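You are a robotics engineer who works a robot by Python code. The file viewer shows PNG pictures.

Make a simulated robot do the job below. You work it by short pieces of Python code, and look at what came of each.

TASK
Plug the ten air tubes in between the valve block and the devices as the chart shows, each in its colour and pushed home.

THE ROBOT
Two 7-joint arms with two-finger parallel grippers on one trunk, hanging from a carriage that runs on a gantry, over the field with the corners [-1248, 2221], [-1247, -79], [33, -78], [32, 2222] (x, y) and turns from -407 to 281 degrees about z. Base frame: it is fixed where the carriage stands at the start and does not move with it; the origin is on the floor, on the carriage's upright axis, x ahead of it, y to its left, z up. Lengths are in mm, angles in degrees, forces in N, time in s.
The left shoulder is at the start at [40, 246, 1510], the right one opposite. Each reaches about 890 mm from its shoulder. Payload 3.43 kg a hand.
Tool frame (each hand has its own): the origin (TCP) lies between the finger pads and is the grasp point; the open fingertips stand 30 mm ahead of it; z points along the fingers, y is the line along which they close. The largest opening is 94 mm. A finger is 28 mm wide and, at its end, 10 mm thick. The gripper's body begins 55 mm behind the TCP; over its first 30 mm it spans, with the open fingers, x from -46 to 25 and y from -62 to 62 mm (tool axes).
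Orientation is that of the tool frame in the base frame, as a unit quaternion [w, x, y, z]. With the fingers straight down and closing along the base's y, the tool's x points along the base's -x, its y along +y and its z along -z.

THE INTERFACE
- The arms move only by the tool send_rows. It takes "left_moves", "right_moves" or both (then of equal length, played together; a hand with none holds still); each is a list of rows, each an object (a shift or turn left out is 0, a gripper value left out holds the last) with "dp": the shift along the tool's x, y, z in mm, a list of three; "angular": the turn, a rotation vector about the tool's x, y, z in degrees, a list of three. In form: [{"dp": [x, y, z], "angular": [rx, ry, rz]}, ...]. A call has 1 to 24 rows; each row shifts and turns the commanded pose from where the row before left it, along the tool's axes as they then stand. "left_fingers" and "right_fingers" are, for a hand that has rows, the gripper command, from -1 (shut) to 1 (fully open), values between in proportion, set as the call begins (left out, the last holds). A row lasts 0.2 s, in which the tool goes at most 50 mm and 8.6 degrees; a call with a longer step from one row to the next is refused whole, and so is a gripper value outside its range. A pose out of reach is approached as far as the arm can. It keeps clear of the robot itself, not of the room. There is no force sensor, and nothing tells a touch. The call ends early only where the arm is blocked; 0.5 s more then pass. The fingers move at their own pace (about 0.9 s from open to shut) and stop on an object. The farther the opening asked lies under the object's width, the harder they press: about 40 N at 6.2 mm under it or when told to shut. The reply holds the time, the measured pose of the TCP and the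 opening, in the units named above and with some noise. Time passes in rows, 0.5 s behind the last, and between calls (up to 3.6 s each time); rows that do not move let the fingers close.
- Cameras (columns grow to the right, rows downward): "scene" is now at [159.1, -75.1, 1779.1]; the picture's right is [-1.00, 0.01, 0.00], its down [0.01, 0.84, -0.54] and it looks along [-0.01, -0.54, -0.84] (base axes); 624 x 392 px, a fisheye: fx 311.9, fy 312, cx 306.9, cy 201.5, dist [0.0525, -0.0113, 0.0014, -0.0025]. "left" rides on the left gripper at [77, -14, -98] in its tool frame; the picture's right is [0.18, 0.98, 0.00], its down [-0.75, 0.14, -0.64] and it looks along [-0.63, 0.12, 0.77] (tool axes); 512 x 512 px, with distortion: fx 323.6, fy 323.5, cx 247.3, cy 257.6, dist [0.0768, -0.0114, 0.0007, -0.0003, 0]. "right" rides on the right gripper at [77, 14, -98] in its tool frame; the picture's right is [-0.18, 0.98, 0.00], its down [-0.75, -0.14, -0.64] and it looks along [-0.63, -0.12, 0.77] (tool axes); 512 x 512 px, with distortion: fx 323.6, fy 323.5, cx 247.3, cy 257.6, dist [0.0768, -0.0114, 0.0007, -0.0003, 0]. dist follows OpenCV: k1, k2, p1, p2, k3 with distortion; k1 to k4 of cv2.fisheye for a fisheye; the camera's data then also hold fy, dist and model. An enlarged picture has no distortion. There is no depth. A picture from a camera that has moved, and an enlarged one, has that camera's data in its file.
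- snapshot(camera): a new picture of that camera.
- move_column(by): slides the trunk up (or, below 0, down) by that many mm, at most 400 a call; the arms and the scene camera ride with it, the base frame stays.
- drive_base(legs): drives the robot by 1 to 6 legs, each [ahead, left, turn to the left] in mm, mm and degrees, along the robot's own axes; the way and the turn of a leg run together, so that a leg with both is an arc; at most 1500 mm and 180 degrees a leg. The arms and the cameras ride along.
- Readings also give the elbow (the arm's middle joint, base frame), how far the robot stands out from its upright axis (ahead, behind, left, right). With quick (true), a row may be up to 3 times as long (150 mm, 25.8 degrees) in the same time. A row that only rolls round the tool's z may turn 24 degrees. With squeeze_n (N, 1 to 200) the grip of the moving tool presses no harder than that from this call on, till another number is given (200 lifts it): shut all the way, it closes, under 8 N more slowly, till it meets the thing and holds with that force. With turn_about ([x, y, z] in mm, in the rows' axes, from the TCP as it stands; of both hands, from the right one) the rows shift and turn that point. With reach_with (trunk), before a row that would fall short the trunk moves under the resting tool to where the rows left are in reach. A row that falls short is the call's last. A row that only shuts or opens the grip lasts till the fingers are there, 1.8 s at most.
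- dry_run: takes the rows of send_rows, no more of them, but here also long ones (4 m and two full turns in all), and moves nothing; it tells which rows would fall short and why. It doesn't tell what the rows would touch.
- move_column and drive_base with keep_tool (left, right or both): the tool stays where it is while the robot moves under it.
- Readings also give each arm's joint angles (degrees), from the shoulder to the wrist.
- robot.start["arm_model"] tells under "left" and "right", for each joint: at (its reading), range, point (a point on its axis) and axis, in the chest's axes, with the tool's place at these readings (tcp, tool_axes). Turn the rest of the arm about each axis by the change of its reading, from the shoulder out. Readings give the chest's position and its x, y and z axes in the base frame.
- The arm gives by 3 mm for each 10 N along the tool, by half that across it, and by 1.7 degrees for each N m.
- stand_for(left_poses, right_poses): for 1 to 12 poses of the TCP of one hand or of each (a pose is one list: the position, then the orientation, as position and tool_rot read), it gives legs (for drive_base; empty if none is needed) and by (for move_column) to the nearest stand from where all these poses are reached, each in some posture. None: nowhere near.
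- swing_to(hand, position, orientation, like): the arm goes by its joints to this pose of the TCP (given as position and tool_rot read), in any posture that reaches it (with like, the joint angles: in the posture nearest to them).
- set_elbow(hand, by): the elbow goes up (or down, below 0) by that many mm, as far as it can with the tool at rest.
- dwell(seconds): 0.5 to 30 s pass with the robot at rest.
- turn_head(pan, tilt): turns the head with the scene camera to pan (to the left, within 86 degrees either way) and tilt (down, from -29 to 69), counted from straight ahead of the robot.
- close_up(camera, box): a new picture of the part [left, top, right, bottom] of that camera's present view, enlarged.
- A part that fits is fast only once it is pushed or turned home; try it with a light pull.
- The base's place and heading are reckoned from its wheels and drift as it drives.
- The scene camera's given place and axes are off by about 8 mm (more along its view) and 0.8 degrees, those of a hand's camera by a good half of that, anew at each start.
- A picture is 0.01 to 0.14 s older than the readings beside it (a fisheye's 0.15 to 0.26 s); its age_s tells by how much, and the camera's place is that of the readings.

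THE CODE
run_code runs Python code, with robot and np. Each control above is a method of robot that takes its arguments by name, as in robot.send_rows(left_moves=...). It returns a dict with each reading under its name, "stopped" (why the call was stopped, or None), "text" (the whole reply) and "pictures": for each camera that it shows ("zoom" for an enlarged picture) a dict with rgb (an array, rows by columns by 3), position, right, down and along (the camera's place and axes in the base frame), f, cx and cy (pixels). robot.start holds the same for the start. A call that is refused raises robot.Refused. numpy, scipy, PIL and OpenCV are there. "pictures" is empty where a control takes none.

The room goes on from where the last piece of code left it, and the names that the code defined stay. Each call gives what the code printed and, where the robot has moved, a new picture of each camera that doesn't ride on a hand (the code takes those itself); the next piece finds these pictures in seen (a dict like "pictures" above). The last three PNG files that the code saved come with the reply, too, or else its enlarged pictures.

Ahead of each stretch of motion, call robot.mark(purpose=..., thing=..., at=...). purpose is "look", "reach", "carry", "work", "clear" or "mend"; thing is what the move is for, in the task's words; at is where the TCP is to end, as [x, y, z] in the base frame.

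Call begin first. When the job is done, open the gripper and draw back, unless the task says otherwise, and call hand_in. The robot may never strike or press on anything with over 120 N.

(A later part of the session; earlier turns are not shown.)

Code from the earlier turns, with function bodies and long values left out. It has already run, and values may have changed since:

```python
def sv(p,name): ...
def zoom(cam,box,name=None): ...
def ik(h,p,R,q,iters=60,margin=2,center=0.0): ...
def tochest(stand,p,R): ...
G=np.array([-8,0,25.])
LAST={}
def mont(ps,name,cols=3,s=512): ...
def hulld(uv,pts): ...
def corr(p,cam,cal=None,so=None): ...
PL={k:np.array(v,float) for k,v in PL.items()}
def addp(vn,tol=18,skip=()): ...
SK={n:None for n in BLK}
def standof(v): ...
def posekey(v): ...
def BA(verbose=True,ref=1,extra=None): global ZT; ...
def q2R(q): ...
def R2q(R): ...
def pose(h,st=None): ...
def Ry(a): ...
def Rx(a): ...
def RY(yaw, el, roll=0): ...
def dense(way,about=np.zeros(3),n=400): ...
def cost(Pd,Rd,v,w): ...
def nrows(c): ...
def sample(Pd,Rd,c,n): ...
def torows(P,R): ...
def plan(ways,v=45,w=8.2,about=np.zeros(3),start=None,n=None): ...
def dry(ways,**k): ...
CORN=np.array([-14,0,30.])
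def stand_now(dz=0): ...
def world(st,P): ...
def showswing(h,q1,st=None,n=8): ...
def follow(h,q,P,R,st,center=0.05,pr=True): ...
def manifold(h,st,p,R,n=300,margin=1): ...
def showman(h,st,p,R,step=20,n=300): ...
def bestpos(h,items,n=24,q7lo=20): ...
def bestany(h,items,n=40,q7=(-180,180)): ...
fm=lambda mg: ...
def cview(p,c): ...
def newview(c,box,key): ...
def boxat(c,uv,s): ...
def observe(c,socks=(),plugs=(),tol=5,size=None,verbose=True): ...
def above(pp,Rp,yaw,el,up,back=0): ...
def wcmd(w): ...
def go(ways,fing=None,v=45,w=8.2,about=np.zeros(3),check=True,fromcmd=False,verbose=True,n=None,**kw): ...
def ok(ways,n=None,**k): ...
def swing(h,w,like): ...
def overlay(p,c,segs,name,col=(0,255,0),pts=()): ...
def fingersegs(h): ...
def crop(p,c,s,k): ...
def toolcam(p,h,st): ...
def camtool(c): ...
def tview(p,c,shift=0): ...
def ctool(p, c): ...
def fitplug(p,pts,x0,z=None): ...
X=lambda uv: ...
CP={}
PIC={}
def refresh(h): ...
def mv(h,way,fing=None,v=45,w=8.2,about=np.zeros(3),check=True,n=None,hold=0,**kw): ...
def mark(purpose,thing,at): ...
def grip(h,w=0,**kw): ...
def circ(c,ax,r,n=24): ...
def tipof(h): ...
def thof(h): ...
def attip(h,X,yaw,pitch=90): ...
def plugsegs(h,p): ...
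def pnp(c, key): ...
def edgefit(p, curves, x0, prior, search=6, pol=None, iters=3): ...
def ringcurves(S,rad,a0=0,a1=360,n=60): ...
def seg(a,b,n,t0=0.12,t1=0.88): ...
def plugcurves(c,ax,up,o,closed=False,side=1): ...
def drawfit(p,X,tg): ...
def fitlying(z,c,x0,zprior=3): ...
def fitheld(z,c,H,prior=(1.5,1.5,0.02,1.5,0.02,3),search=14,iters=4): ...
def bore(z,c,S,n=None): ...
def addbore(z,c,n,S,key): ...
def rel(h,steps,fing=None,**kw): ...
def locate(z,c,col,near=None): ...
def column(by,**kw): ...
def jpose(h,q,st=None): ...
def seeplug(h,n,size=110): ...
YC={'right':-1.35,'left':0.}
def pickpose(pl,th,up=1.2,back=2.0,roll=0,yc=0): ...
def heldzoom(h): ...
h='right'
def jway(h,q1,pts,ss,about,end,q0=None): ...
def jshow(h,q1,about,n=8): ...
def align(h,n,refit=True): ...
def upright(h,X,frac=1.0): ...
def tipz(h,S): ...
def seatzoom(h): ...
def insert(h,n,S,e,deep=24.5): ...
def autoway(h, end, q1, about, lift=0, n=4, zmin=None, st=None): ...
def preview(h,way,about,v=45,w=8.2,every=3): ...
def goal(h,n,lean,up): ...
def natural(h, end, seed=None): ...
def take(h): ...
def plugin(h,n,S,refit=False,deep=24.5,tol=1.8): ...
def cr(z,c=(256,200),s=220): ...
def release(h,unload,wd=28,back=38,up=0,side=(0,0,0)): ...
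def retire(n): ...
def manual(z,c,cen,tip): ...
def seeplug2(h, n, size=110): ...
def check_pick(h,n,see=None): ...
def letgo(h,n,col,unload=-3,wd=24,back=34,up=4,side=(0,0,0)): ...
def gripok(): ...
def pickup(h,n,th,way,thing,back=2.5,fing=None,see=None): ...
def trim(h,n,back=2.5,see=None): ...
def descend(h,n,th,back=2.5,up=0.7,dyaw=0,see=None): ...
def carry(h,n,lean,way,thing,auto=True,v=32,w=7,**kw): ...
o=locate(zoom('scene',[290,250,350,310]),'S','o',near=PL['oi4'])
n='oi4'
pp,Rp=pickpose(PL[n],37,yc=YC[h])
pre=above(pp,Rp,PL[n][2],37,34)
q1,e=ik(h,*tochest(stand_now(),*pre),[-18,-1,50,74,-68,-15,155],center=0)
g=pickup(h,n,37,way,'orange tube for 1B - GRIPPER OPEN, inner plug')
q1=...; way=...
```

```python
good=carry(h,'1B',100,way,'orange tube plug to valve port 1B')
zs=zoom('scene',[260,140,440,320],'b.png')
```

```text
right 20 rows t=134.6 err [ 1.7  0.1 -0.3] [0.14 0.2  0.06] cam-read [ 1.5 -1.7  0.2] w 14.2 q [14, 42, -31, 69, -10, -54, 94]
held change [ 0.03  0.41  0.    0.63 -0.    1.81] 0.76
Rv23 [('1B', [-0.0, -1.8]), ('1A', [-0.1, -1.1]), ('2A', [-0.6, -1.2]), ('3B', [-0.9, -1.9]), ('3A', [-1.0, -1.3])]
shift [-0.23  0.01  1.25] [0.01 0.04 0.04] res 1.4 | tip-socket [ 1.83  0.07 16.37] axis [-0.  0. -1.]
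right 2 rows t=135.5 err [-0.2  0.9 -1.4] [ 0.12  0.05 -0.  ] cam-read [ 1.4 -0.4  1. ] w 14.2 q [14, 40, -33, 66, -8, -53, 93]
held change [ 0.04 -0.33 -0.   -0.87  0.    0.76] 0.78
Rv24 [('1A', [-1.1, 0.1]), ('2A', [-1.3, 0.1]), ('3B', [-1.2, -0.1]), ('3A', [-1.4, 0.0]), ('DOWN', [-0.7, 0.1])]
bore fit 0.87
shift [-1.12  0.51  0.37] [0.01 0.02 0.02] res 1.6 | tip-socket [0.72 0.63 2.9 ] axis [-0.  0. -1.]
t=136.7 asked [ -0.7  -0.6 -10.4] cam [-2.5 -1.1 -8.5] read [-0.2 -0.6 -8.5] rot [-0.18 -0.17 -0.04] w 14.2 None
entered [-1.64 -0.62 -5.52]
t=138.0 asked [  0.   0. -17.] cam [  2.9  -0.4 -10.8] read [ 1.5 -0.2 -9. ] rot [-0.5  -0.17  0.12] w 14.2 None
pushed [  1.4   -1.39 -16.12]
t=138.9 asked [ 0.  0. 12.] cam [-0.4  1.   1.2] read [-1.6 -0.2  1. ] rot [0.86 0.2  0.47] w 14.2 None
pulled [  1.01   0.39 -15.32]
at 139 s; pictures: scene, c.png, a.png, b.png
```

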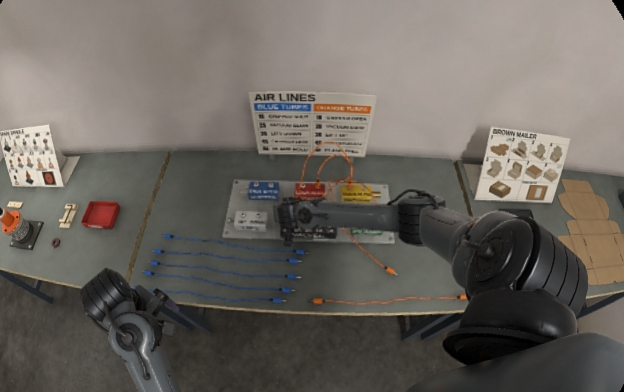

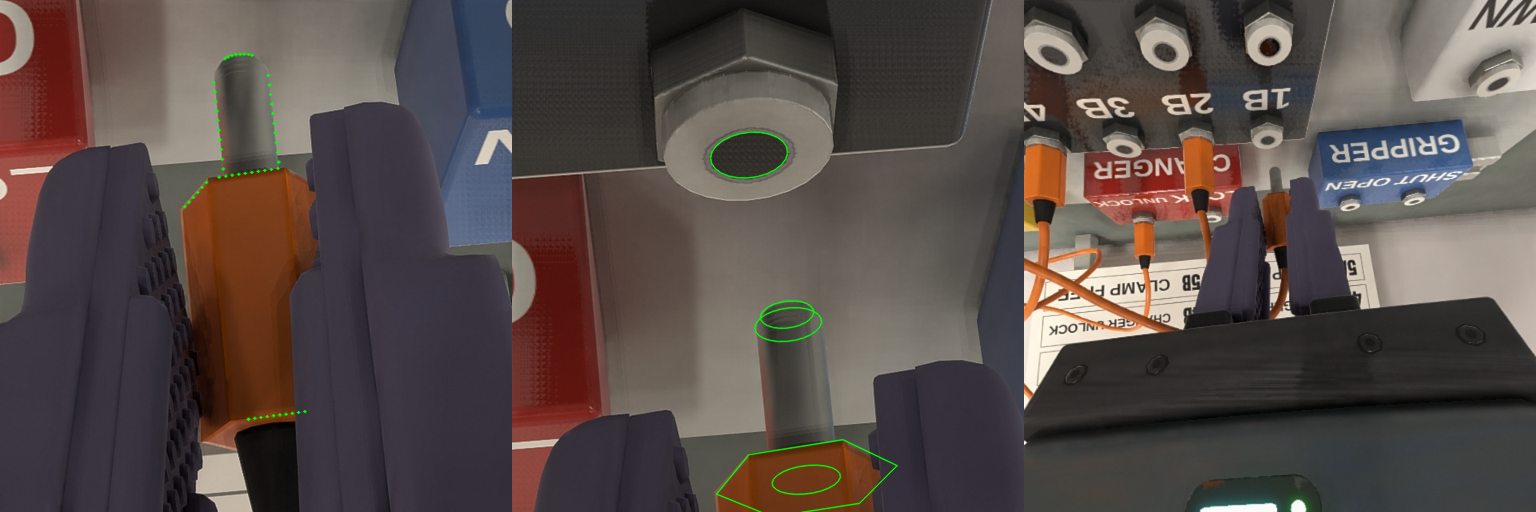

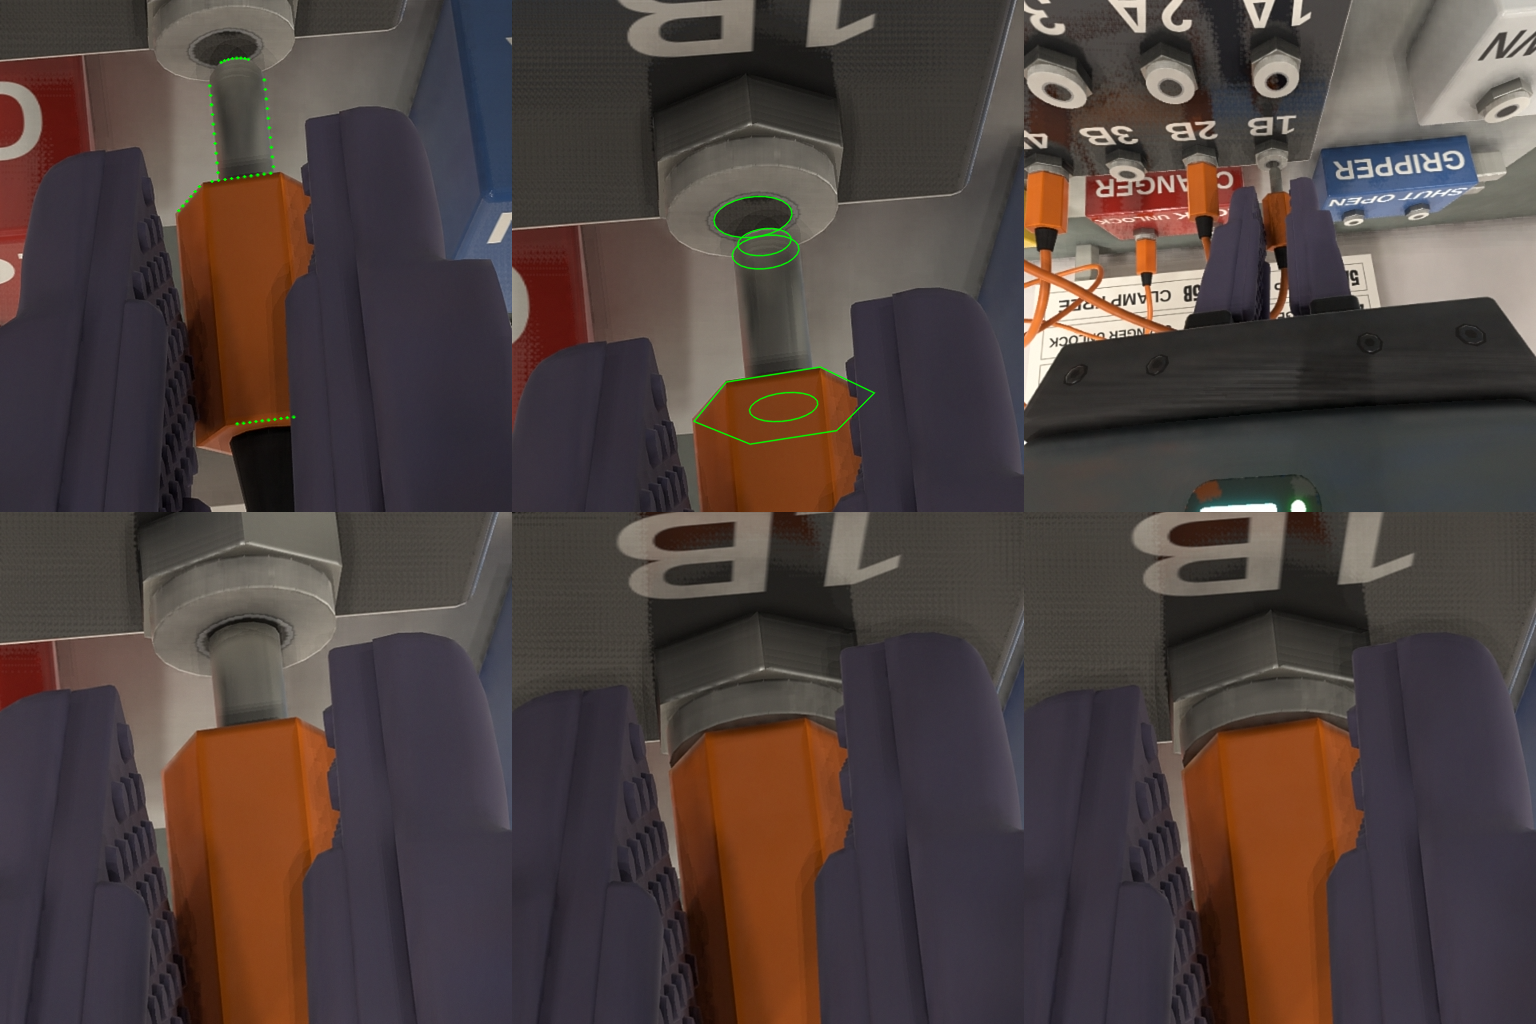

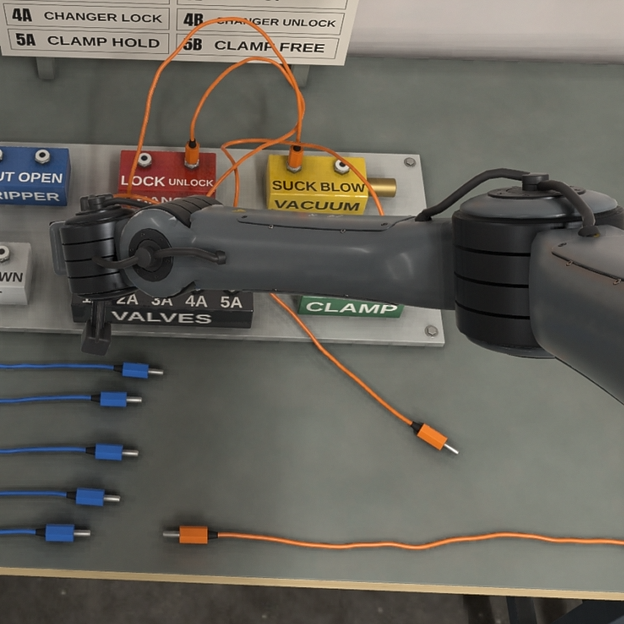

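```python
zr1=letgo(h,'1B','o',side=(-2,10,0))
zo=zoom('scene',[355,235,420,300]); o=locate(zo,'S','o',near=np.array([-75,-595.])); print(o); n='oo4'; PL[n]=o[0][0]
mont([zr1,PIC[h],zo],'a.png')
for th in (37,42):
    pp,Rp=pickpose(PL[n],th,yc=YC[h]); pre=above(pp,Rp,PL[n][2],th,30); print(th)
    showman(h,stand_now(),pp,Rp,step=25); print(); showman(h,stand_now(),*pre,step=25)
print(LAST['right_joint angles'])
```

```text
released t 140.5 [-7.2 29.4 31.9] w 24.4 None
[(array([ -81.68, -598.91,  145.79]), np.float64(0.38), array([236.,  45.]))]
37
    [ 14.  19.  11.  22.  49. -94. -66.] m 20 elbow [   3. -467. 1254.]
    [ 10.  20.  10.  29.  44. -98. -61.] m 17 elbow [ -15. -459. 1248.]
    [   3.   20.   16.   41.   15. -102.  -35.] m 13 elbow [ -54. -445. 1241.]
    [  7.  24.  27.  32. -40. -99.  12.] m 16 elbow [ -49. -477. 1256.]
    [ 11.  27.  23.  23. -49. -95.  20.] m 20 elbow [ -37. -499. 1269.]

    [  43.   26.  145.   29.   68.   48. -145.] m 2 elbow [  54. -541. 1319.]
    [ 17.  20.   6.  19.  73. -98. -88.] m 11 elbow [  16. -474. 1259.]
    [   5.   22.    1.   39.   57. -110.  -71.] m 5 elbow [ -44. -456. 1245.]
    [  -3.   20.   16.   53.   19. -110.  -39.] m 5 elbow [ -82. -433. 1238.]
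    [  -3.   19.   23.   55.   -0. -110.  -23.] m 5 elbow [ -84. -427. 1236.]
    [  -2.   18.   30.   53.  -22. -110.   -6.] m 5 elbow [ -77. -430. 1237.]
    [   8.   24.   36.   31.  -66. -107.   33.] m 8 elbow [ -48. -486. 1261.]
    [ 24.  34.   2.   4. -73. -78.  44.] m 2 elbow [   4. -546. 1310.]
    [  40.   30. -137.   22.  -72.   50.   93.] m 10 elbow [  52. -527. 1306.]
42
    [  38.   27.  146.   22.   66.   44. -143.] m 1 elbow [  31. -536. 1306.]
    [ 13.  18.  16.  26.  63. -91. -81.] m 21 elbow [   0. -458. 1249.]
    [   3.   18.   13.   42.   45. -100.  -62.] m 15 elbow [ -48. -438. 1237.]
    [  -2.   18.   20.   50.   17. -102.  -37.] m 13 elbow [ -75. -425. 1235.]
    [   1.   21.   32.   43.  -42. -100.   12.] m 15 elbow [ -71. -451. 1244.]
    [  7.  27.  27.  29. -61. -93.  31.] m 22 elbow [ -55. -491. 1264.]
    [ 23.  33.  -7.   3. -67. -66.  40.] m 1 elbow [   8. -540. 1305.]
    [  37.   30. -130.   19.  -67.   44.   95.] m 17 elbow [  42. -521. 1297.]
    [  46.   35. -145.   39.  -49.   46.  115.] m 2 elbow [  48. -559. 1336.]

    [  53.   20.  144.   51.   52.   40. -163.] m 3 elbow [ 111. -534. 1344.]
    [  46.   18.  130.   42.   69.   29. -148.] m 15 elbow [  95. -521. 1321.]
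    [  39.   18.  113.   31.   81.   14. -135.] m 3 elbow [  71. -516. 1304.]
    [  10.   21.    3.   31.   80. -105.  -94.] m 4 elbow [ -18. -461. 1248.]
    [  -1.   22.    6.   50.   55. -110.  -69.] m 5 elbow [ -75. -440. 1240.]
    [  -7.   18.   20.   61.   17. -108.  -38.] m 7 elbow [ -99. -415. 1234.]
    [  -7.   17.   26.   62.   -0. -108.  -24.] m 7 elbow [ -98. -409. 1233.]
    [  -6.   16.   31.   61.  -16. -108.  -12.] m 7 elbow [ -93. -409. 1232.]
    [   5.   22.   43.   38.  -74. -109.   37.] m 6 elbow [ -58. -469. 1252.]
    [   8.   25.   39.   31.  -80. -104.   45.] m 4 elbow [ -53. -490. 1263.]
    [  37.   42. -101.   32.  -79.   16.   87.] m 5 elbow [  12. -566. 1332.]
    [  46.   43. -128.   45.  -65.   32.  103.] m 19 elbow [  27. -583. 1357.]
    [  52.   42. -142.   51.  -54.   39.  113.] m 5 elbow [  41. -589. 1372.]
[9.5, 43.0, -32.1, 75.2, -7.8, -57.4, 95.6]
at 140 s; pictures: scene, a.png
```

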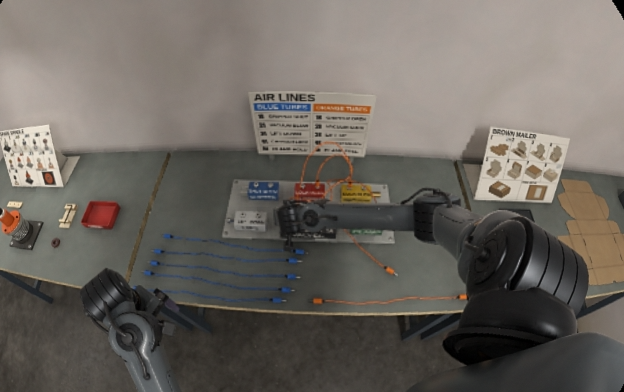

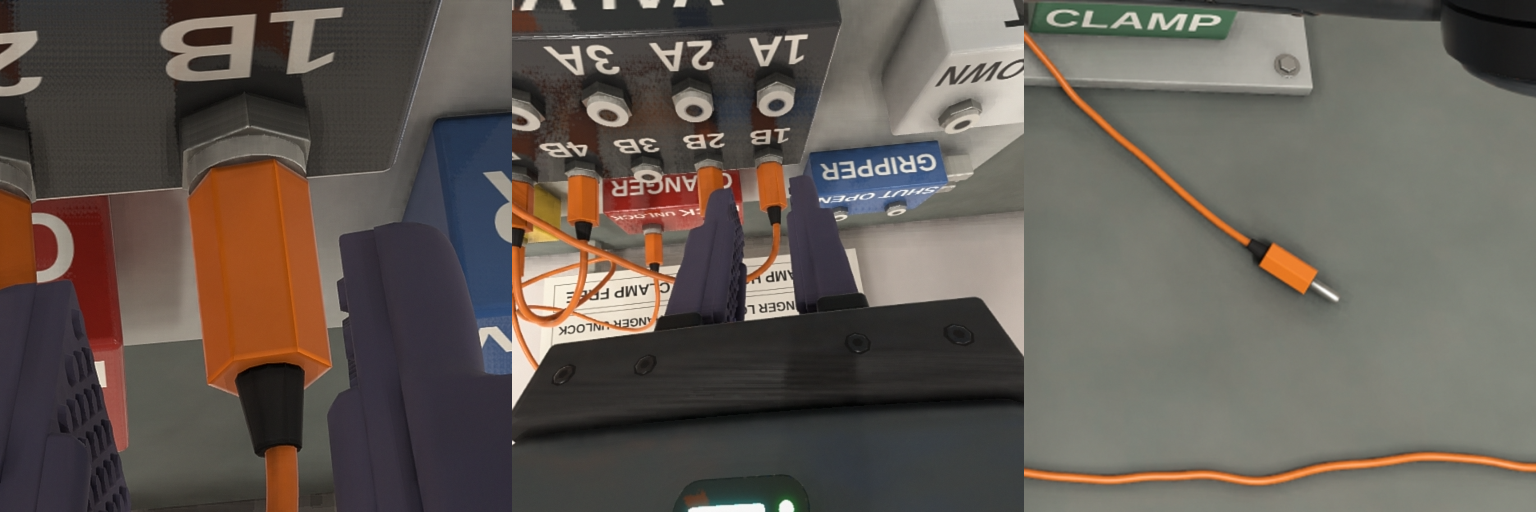

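```python
pp,Rp=pickpose(PL[n],42,yc=YC[h]); pre=above(pp,Rp,PL[n][2],42,32)
q1,e=ik(h,*tochest(stand_now(),*pre),[46,43,-128,45,-65,32,103],center=0.01); print(q1.round(),e); refresh(h); jshow(h,q1,CORN,8)
way=jway(h,q1,[[225,-700,980],[110,-635,975],[-10,-605,945]],[0.15,0.45,0.78],CORN,pre); preview(h,way,CORN,every=2)
print(ok({h:way+[(pp,Rp)]},start={h:CP[h]}))
```

```text
[  46.   43. -125.   45.  -67.   31.  101.] 3.134776225466153e-06
   0.0 pt [ 258. -770.  966.] z [ 0.1  -0.59 -0.8 ] y [ 0.98  0.17 -0.  ]
   0.12 pt [ 282. -709.  913.] z [ 0.21 -0.45 -0.87] y [ 0.9   0.44 -0.01]
   0.25 pt [ 276. -647.  864.] z [ 0.23 -0.28 -0.93] y [ 0.77  0.64 -0.  ]
   0.38 pt [ 241. -595.  825.] z [ 0.16 -0.09 -0.98] y [0.63 0.77 0.03]
   0.5 pt [ 183. -559.  801.] z [ 0.03  0.07 -1.  ] y [0.52 0.85 0.08]
   0.62 pt [ 112. -544.  796.] z [-0.15  0.2  -0.97] y [0.46 0.88 0.11]
   0.75 pt [  39. -549.  811.] z [-0.34  0.29 -0.89] y [0.45 0.88 0.12]
   0.88 pt [ -27. -569.  845.] z [-0.5   0.36 -0.79] y [0.49 0.87 0.09]
   1.0 pt [ -79. -599.  893.] z [-0.61  0.42 -0.67] y [0.56 0.83 0.  ]
   0 pt [ 260. -768.  967.] cam [ 244. -603. 1019.] wrist [ 234. -627. 1135.] q [  9.  43. -32.  76.  -7. -58.  95.]
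   2 pt [ 241. -724.  977.] cam [ 197. -570. 1043.] wrist [ 197. -604. 1157.] q [ -0.  47. -24.  88. -18. -56.  95.]
   4 pt [ 208. -684.  980.] cam [ 137. -553. 1068.] wrist [ 154. -599. 1176.] q [ -8.  51. -16.  95. -35. -49.  96.]
   6 pt [ 160. -655.  978.] cam [  76. -554. 1091.] wrist [ 113. -611. 1189.] q [-13.  56. -11.  97. -51. -38.  98.]
   8 pt [ 108. -634.  975.] cam [  21. -569. 1110.] wrist [  79. -630. 1193.] q [-16.  62. -12.  96. -59. -26.  94.]
   10 pt [  54. -618.  966.] cam [  -6. -580. 1124.] wrist [  71. -648. 1183.] q [ -6.  64. -23.  89. -73. -20.  95.]
   12 pt [  -1. -606.  948.] cam [ -29. -597. 1119.] wrist [  63. -666. 1151.] q [ 10.  63. -43.  76. -81. -14.  91.]
   14 pt [ -52. -600.  918.] cam [ -38. -603. 1091.] wrist [  55. -678. 1094.] q [ 30.  56. -76.  56. -81.  -2.  91.]
   16 pt [ -79. -599.  893.] cam [ -41. -608. 1062.] wrist [  48. -686. 1051.] q [ 35.  42. -95.  31. -81.  11.  85.]
16 rows (True, 'every row is in reach')
(True, 'every row is in reach')
at 140 s; pictures: scene
```

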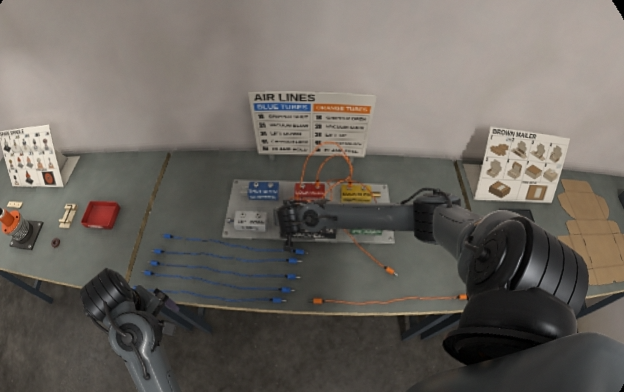

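```python
g=pickup(h,n,42,way,'orange tube 1B - GRIPPER OPEN, free plug',back=3.3)
zs=zoom('scene',[250,140,430,320],'b.png')
```

```text
right 16 rows t=144.2 err [1.  0.3 2.1] [0.04 0.17 0.3 ] cam-read [-0.2 -0.4  0.8] w 24.4 q [33, 41, -87, 28, -84, 6, 82]
oo4 at [ -81.1 -599.1] yaw 145.9 z edge 868.4 fit 0.85
right 6 rows t=145.5 err [-1.  -1.   0.1] [ 0.2   0.21 -0.04] cam-read [-0.3 -0.9  0.8] w 24.4 q [36, 29, -135, 19, -65, 48, 97]
oo4 at [ -82.8 -600.9] yaw 145.8 145.5 | z table 867.1 mask 866.8 edge 867.8 fit 0.59 0.81
corner vs plug: along -3.2 side -1.1 below axis 6.0 yaw off 0.1
grip t 146.3 w 14.7 moved [-0.  -0.  -0.1] None
held {'c': array([-7.36, -1.35, 28.31]), 'ax': array([0.67, 0.02, 0.75])} [-0.   -0.    0.   -1.23  0.    0.37] 0.69
at 146 s; pictures: scene, a.png, b.png
```

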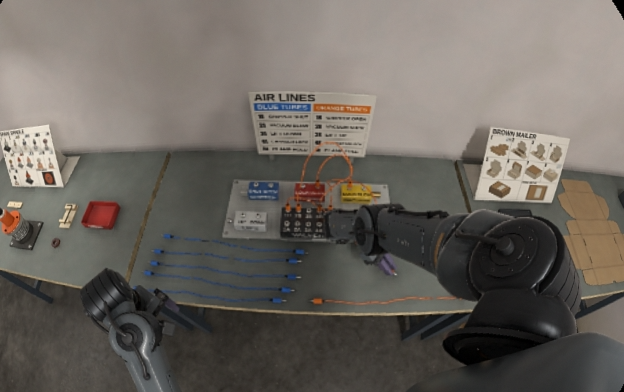

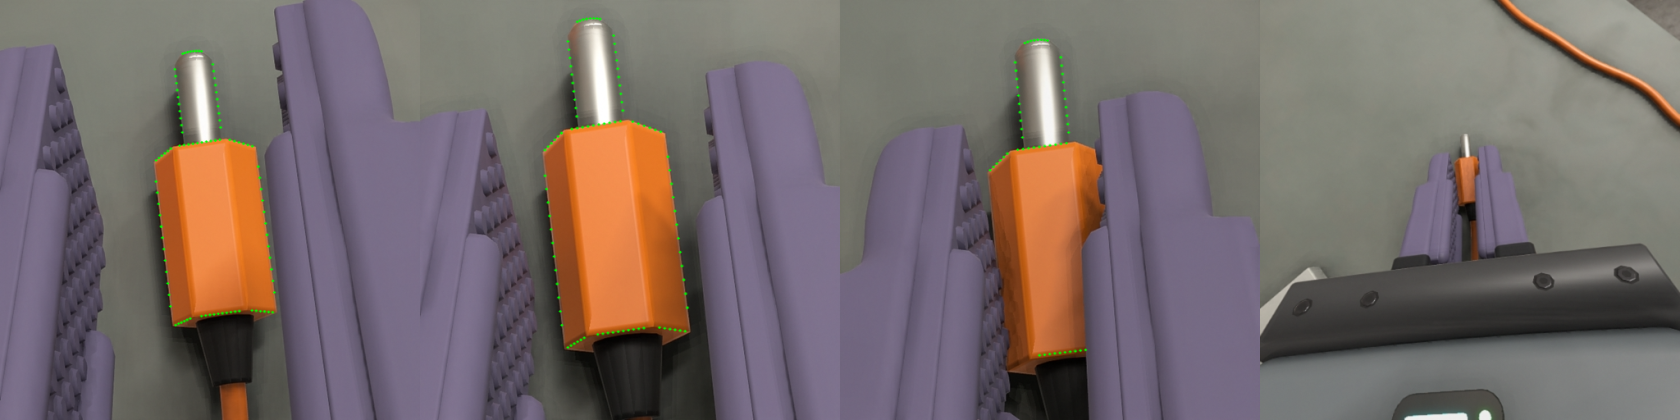

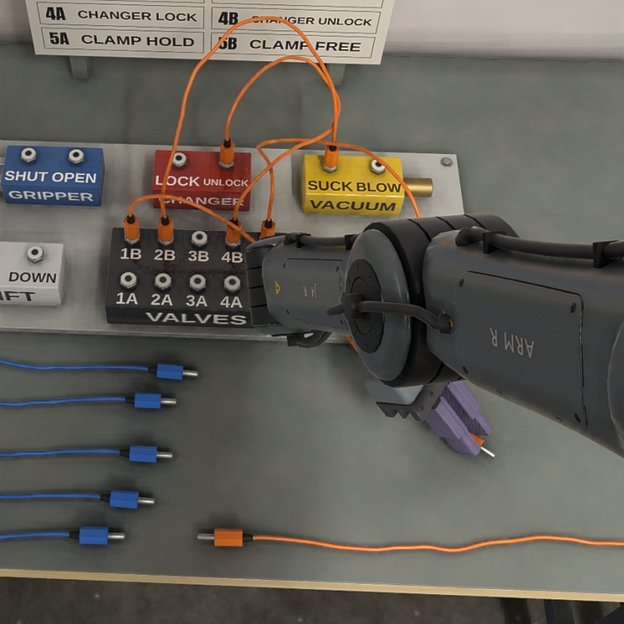

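```python
mid=attip(h,[338,-735,1065],94); q1=natural(h,mid,[30,55,-50,80,-30,-65,110])
p,R=refresh(h); tip0=p+R@tipof(h)
way=jway(h,q1,[tip0+[12,-6,42],[-10,-610,975],[130,-640,1035],[270,-690,1062]],[0.1,0.38,0.66,0.9],tipof(h),mid)
preview(h,way,tipof(h),v=36,w=7,every=2)
showman(h,stand_now(-100),*goal(h,'OPEN',94,18),step=30)
```

```text
posture [ 24.  42. -34.  85. -32. -80. 118.] margin 35.0
   0 pt [-106. -583.  867.] cam [ -40. -610. 1030.] wrist [  49. -688. 1018.] q [  38.   31. -136.   22.  -63.   47.   99.]
   2 pt [ -90. -591.  916.] cam [ -36. -610. 1084.] wrist [  57. -683. 1081.] q [  44.   52. -108.   53.  -73.   15.   97.]
   4 pt [ -40. -603.  958.] cam [ -16. -601. 1133.] wrist [  77. -671. 1156.] q [  50.   66. -101.   78.  -70.    3.  106.]
   6 pt [  17. -616.  990.] cam [  13. -588. 1165.] wrist [  98. -656. 1212.] q [ 53.  73. -96.  92. -67.  -6. 115.]
   8 pt [  73. -627. 1016.] cam [  49. -570. 1182.] wrist [ 120. -636. 1251.] q [ 54.  76. -91. 101. -65. -14. 125.]
   10 pt [ 128. -639. 1034.] cam [  88. -554. 1185.] wrist [ 142. -613. 1273.] q [ 54.  77. -88. 106. -61. -25. 134.]
   12 pt [ 180. -654. 1048.] cam [ 140. -543. 1180.] wrist [ 175. -595. 1280.] q [ 54.  72. -84. 106. -63. -34. 146.]
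   14 pt [ 229. -672. 1057.] cam [ 196. -538. 1168.] wrist [ 214. -580. 1279.] q [ 53.  66. -80. 103. -66. -45. 158.]
   16 pt [ 281. -696. 1063.] cam [ 261. -544. 1152.] wrist [ 262. -571. 1267.] q [ 50.  57. -73.  95. -69. -56. 166.]
   18 pt [ 328. -728. 1065.] cam [ 328. -566. 1137.] wrist [ 317. -581. 1255.] q [ 45.  48. -61.  82. -66. -67. 162.]
   19 pt [ 338. -735. 1065.] cam [ 341. -572. 1134.] wrist [ 328. -584. 1252.] q [ 42.  46. -55.  80. -62. -71. 156.]
19 rows (True, 'every row is in reach')
    [  79.    4.  139.   51.    2.    8. -107.] m 8 elbow [ 233. -493. 1365.]
    [ 74.  -0. 123.  51.  12.   7. -93.] m 23 elbow [ 236. -475. 1344.]
    [ 56.  -3.  78.  46.  34.  -7. -52.] m 20 elbow [ 211. -449. 1273.]
    [ 42.   4.  38.  43.  41. -28. -16.] m 27 elbow [ 161. -457. 1223.]
    [ 50.  -1.  61.  44.  39. -15. -37.] m 22 elbow [ 193. -450. 1250.]
    [ 34.  14.  10.  46.  34. -45.  14.] m 37 elbow [ 108. -481. 1200.]
    [ 30.  25.  -9.  50.  17. -55.  44.] m 48 elbow [  62. -516. 1202.]
    [ 31.  33. -22.  51.   0. -58.  70.] m 49 elbow [  40. -547. 1222.]
    [ 33.  35. -26.  51.  -5. -58.  78.] m 49 elbow [  37. -556. 1230.]
    [ 49.  43. -61.  47. -31. -48. 120.] m 45 elbow [  54. -596. 1291.]
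    [ 42.  42. -48.  49. -24. -53. 107.] m 47 elbow [  43. -586. 1271.]
    [ 58.  43. -80.  45. -37. -41. 136.] m 36 elbow [  73. -602. 1317.]
    [  75.   37. -124.   44.  -40.  -21.  168.] m 4 elbow [ 122. -597. 1362.]
at 146 s; pictures: scene
```

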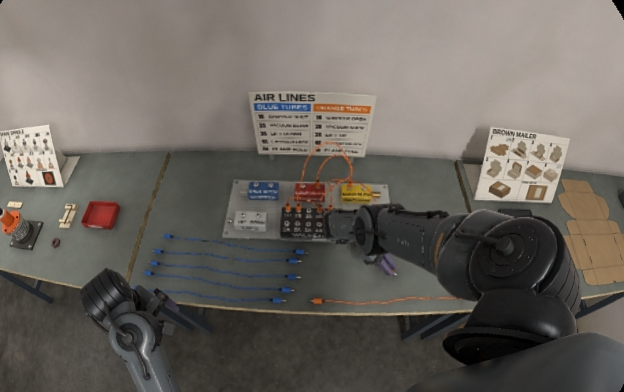

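```python
mark('carry','orange tube plug to GRIPPER OPEN',goal(h,'OPEN',94,-16)[0])
r=mv(h,way,about=tipof(h),v=36,w=7)
if r:
    column(-95); refresh(h); print(CP[h][0]+CP[h][1]@tipof(h))
    sv(PIC[h],'a.png'); zs=zoom('scene',[220,100,420,300],'b.png')
```

```text
right 19 rows t=150.7 err [-1.3 -1.5 -1.2] [ 0.01 -0.38  0.06] cam-read [ 3.3 -0.7 -0.5] w 14.7 q [54, 48, -76, 79, -66, -62, 171]
column t 152.6 [30.8, -73.3, 1460.2] None
[ 336.18 -736.1   968.55]
at 153 s; pictures: scene, a.png, b.png
```

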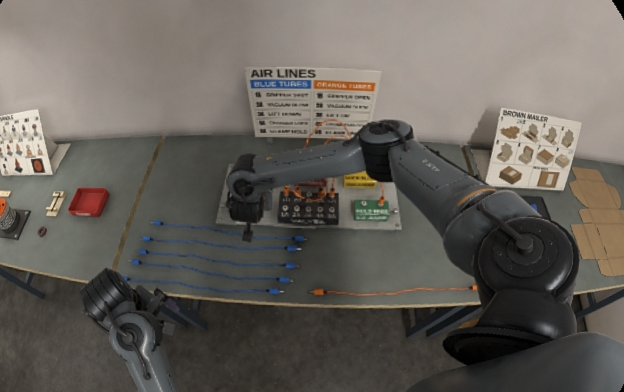

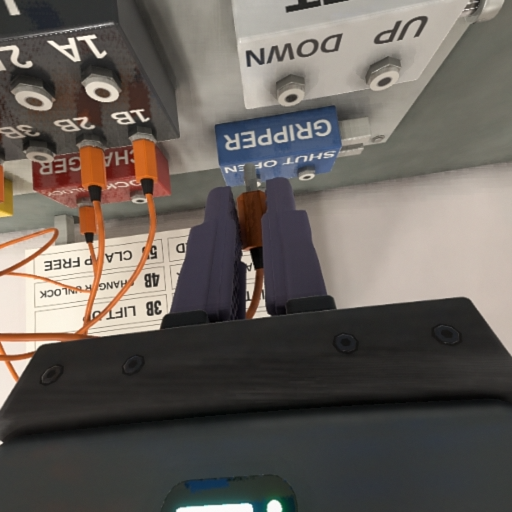

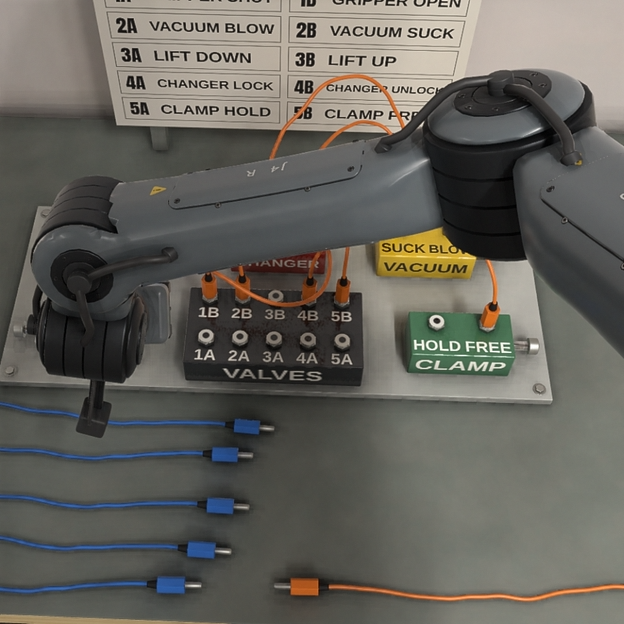

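```python
way=[attip(h,[336,-830,955],94),goal(h,'OPEN',94,18)]
preview(h,way,tipof(h),v=25,w=7,every=2)
good=carry(h,'OPEN',94,way,'orange tube plug to GRIPPER OPEN',v=25)
zs=zoom('scene',[220,100,420,300],'b.png')
```

```text
0 pt [ 336. -736.  969.] cam [ 339. -573. 1038.] wrist [ 325. -586. 1156.] q [ 49.  48. -68.  79. -64. -65. 166.]
   2 pt [ 336. -775.  964.] cam [ 339. -612. 1034.] wrist [ 326. -625. 1151.] q [ 45.  48. -61.  75. -53. -64. 149.]
   4 pt [ 336. -823.  956.] cam [ 339. -660. 1026.] wrist [ 326. -673. 1143.] q [ 44.  48. -59.  67. -42. -59. 135.]
   6 pt [ 336. -871.  945.] cam [ 340. -708. 1014.] wrist [ 326. -721. 1132.] q [ 46.  45. -58.  55. -33. -53. 124.]
   8 pt [ 337. -897.  937.] cam [ 340. -734. 1006.] wrist [ 327. -746. 1124.] q [ 47.  42. -57.  46. -28. -49. 116.]
8 rows (True, 'every row is in reach')
right 8 rows t=155.9 err [-0.3 -1.8  0.5] [ 0.08 -0.1  -0.06] cam-read [-0.5  0.3 -0.1] w 14.7 q [57, 43, -78, 44, -36, -41, 134]
held change [ 0.2  -0.01 -0.    0.44  0.   -0.96] 0.54
Rv25 [('OPEN', [-1.6, -0.0]), ('SHUT', [-1.4, 0.2]), ('LOCK', [-2.6, -0.2])]
shift [-1.63  1.07  0.61] [0.02 0.04 0.03] res 1.42 | tip-socket [ 1.08 -2.75 17.6 ] axis [ 0.02  0.   -1.  ]
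right 4 rows t=157.2 err [0.2 1.2 0.7] [ 0.03  0.34 -0.04] cam-read [ 0.7 -0.3 -0.5] w 14.7 q [56, 41, -78, 42, -35, -41, 133]
held change [0.1  0.07 0.   0.19 0.   0.61] 0.57
Rv26 [('OPEN', [-0.6, 0.3]), ('SHUT', [-0.4, 0.6])]
shift [-0.55  0.96  0.25] [0.03 0.13 0.07] res 0.99 | tip-socket [-1.09  1.45  4.51] axis [-0.  0. -1.]
t=158.6 asked [  1.1  -1.4 -12. ] cam [  1.1  -2.3 -11. ] read [ -0.3  -1.8 -11.6] rot [-0.33 -0.21 -0.03] w 14.7 None
entered [ 0.19 -1.13 -6.37]
t=159.8 asked [  0.   0. -17.] cam [ -0.8   0.5 -10.3] read [  1.7   0.9 -10.3] rot [-0.57  0.09 -0.21] w 14.7 None
pushed [ -0.77  -1.07 -16.37]
t=160.7 asked [ 0.  0. 12.] cam [ 0.4 -0.2 -0.2] read [-1.8 -0.2  0.2] rot [ 0.92 -0.15  0.42] w 14.7 None
pulled [ -0.1   -0.55 -16.96]
at 161 s; pictures: scene, c.png, a.png, b.png
```

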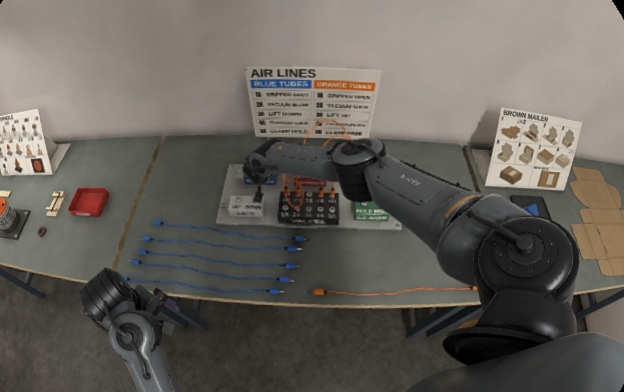

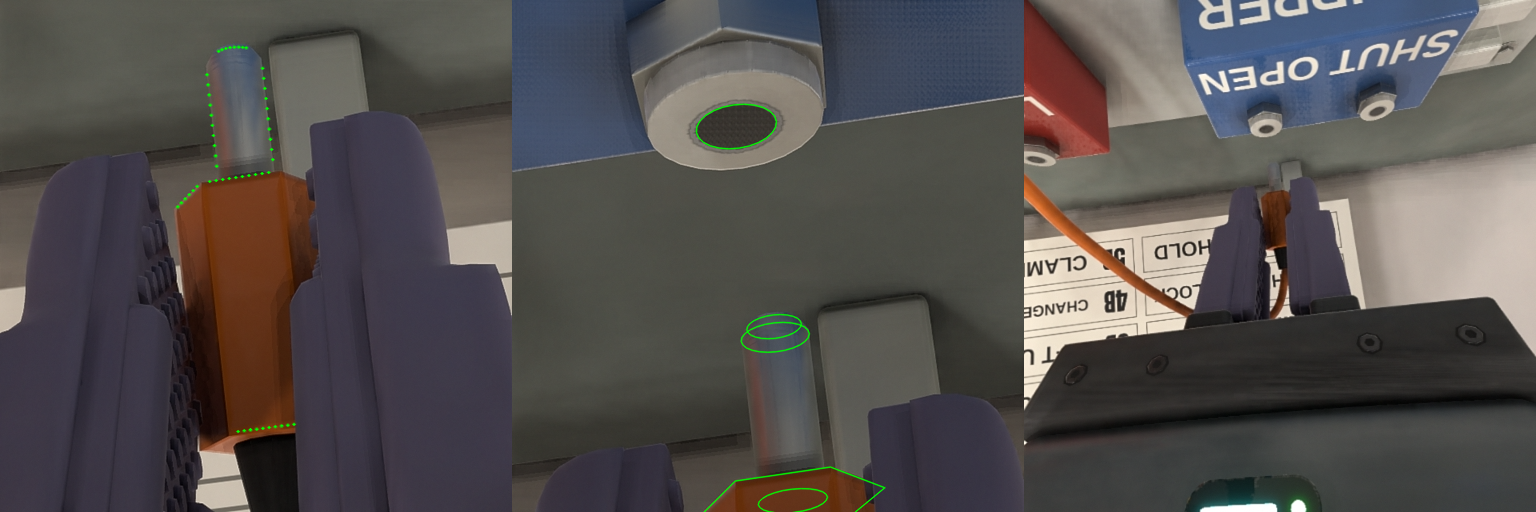

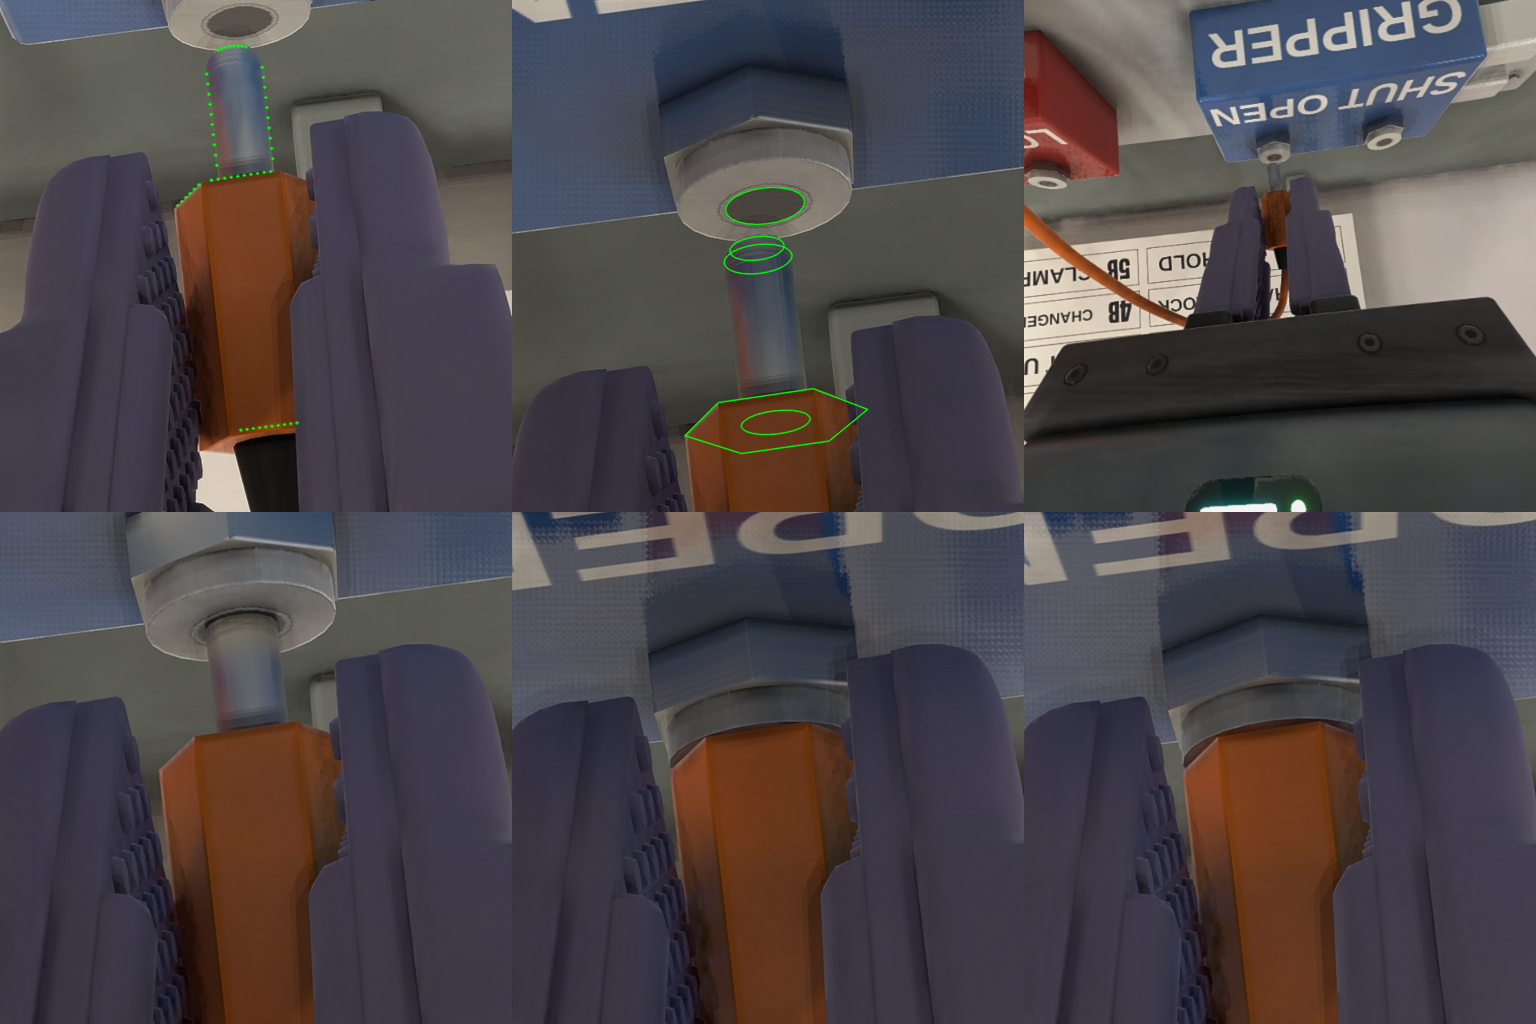

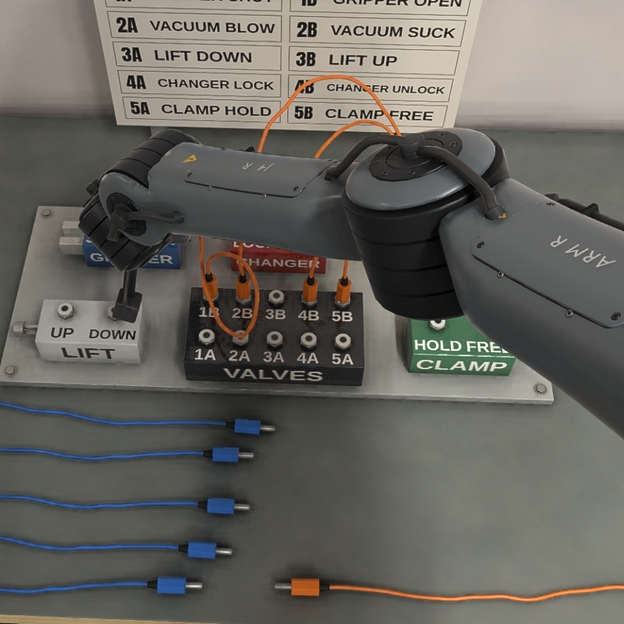

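```python
zr1=letgo(h,'OPEN','o',side=(0,12,0))
mont([zr1,PIC[h],zoom('scene',[220,100,420,300])],'a.png')
n='oi5'; pp,Rp=pickpose(PL[n],38,yc=YC[h]); pre=above(pp,Rp,PL[n][2],38,34)
for dz in (50,70):
    print(dz); mg,Q=bestpos(h,[(stand_now(dz),pp,Rp),(stand_now(dz),*pre)],n=30,q7lo=120); print(mg,Q.round())
    mg,Q=bestany(h,[(stand_now(dz),SK['UP']+[0,0,15]-RY(l,128)@G,RY(l,128)) for l in (90,100,110,120)],n=12); print('UP',fm(mg))
print(LAST['right_joint angles'])
```

```text
released t 162.4 [-1.4 35.4 30.7] w 24.6 None
50
[13.53  6.69] [[-23.  -6.  44.  84. -63. -16. 158.]
 [-26.  -6.  43.  93. -64. -17. 165.]]
UP 26/38/45/48
70
[17.6  10.51] [[-21.  -5.  45.  79. -62. -16. 154.]
 [-25.  -5.  43.  88. -63. -17. 161.]]
UP -/29/38/42
[54.7, 45.4, -77.1, 53.9, -39.9, -47.6, 140.1]
at 162 s; pictures: scene, a.png
```

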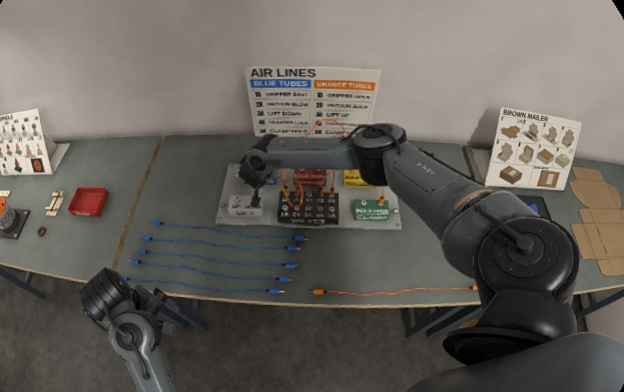

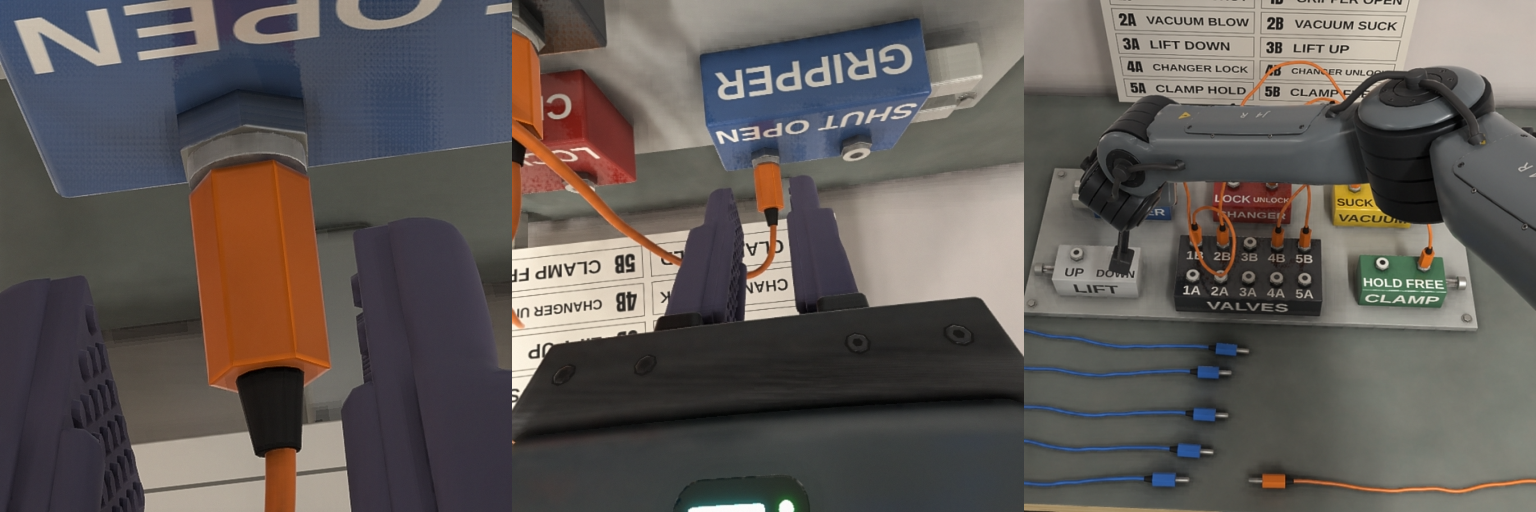

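```python
mark('reach','orange tube for 3B - LIFT UP, inner plug',pp)
column(70); refresh(h)
q1,e=ik(h,*tochest(stand_now(),*pre),[-25,-5,43,88,-63,-17,161],center=0); print(q1.round(),e); jshow(h,q1,CORN,8)
way=jway(h,q1,[[338,-770,1030],[290,-660,1000],[205,-555,945]],[0.22,0.5,0.8],CORN,pre); preview(h,way,CORN,every=2)
print(ok({h:way+[(pp,Rp)]},start={h:CP[h]}))
```

```text
column t 163.8 [29.4, -75.2, 1526.9] None
[-25.  -6.  43.  89. -63. -17. 162.] 0.04633660084457813
   0.0 pt [ 334. -868. 1034.] z [ 0.03 -0.66 -0.75] y [ 1.    0.06 -0.02]
   0.12 pt [ 391. -738.  972.] z [ 0.16 -0.42 -0.89] y [0.99 0.07 0.15]
   0.25 pt [ 426. -617.  939.] z [ 0.28 -0.15 -0.95] y [ 0.96 -0.02  0.29]
   0.38 pt [ 442. -522.  931.] z [ 0.39  0.1  -0.91] y [ 0.91 -0.19  0.37]
   0.5 pt [ 440. -464.  935.] z [ 0.51  0.27 -0.82] y [ 0.83 -0.41  0.38]
   0.62 pt [ 417. -443.  938.] z [ 0.62  0.34 -0.7 ] y [ 0.7  -0.64  0.31]
   0.75 pt [ 365. -451.  930.] z [ 0.73  0.3  -0.62] y [ 0.52 -0.83  0.2 ]
   0.88 pt [ 278. -474.  912.] z [ 0.79  0.18 -0.58] y [ 0.28 -0.95  0.08]
   1.0 pt [ 154. -493.  895.] z [ 0.79  0.02 -0.62] y [ 0.02 -1.   -0.  ]
   0 pt [ 337. -867. 1034.] cam [ 341. -698. 1071.] wrist [ 329. -710. 1189.] q [ 53.  45. -74.  53. -39. -49. 138.]
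   2 pt [ 338. -829. 1033.] cam [ 335. -670. 1103.] wrist [ 313. -706. 1214.] q [ 47.  49. -59.  62. -47. -44. 140.]
   4 pt [ 338. -782. 1031.] cam [ 324. -646. 1137.] wrist [ 289. -708. 1233.] q [ 39.  51. -46.  67. -56. -35. 144.]
   6 pt [ 332. -738. 1025.] cam [ 313. -630. 1159.] wrist [ 264. -710. 1233.] q [ 32.  51. -34.  70. -61. -25. 150.]
   8 pt [ 311. -695. 1013.] cam [ 285. -620. 1167.] wrist [ 222. -710. 1214.] q [ 21.  51. -23.  73. -63. -14. 156.]
   10 pt [ 286. -653.  997.] cam [ 250. -612. 1162.] wrist [ 174. -701. 1181.] q [  8.  49. -11.  76. -63.  -5. 160.]
   12 pt [ 255. -612.  979.] cam [ 216. -593. 1146.] wrist [ 122. -667. 1146.] q [ -7.  42.   4.  82. -61.  -3. 166.]
   14 pt [ 219. -571.  955.] cam [ 172. -575. 1122.] wrist [  67. -626. 1105.] q [-18.  31.  17.  84. -62.  -2. 168.]
   16 pt [ 186. -532.  929.] cam [ 137. -545. 1094.] wrist [  22. -568. 1072.] q [-25.  16.  27.  87. -61.  -6. 169.]
   18 pt [ 159. -499.  901.] cam [ 111. -514. 1067.] wrist [  -6. -508. 1047.] q [-28.   2.  35.  90. -58. -11. 167.]
   19 pt [ 154. -493.  895.] cam [ 106. -508. 1061.] wrist [ -11. -496. 1042.] q [-28.  -2.  37.  90. -58. -13. 165.]
19 rows (True, 'every row is in reach')
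(True, 'every row is in reach')
at 164 s; pictures: scene
```

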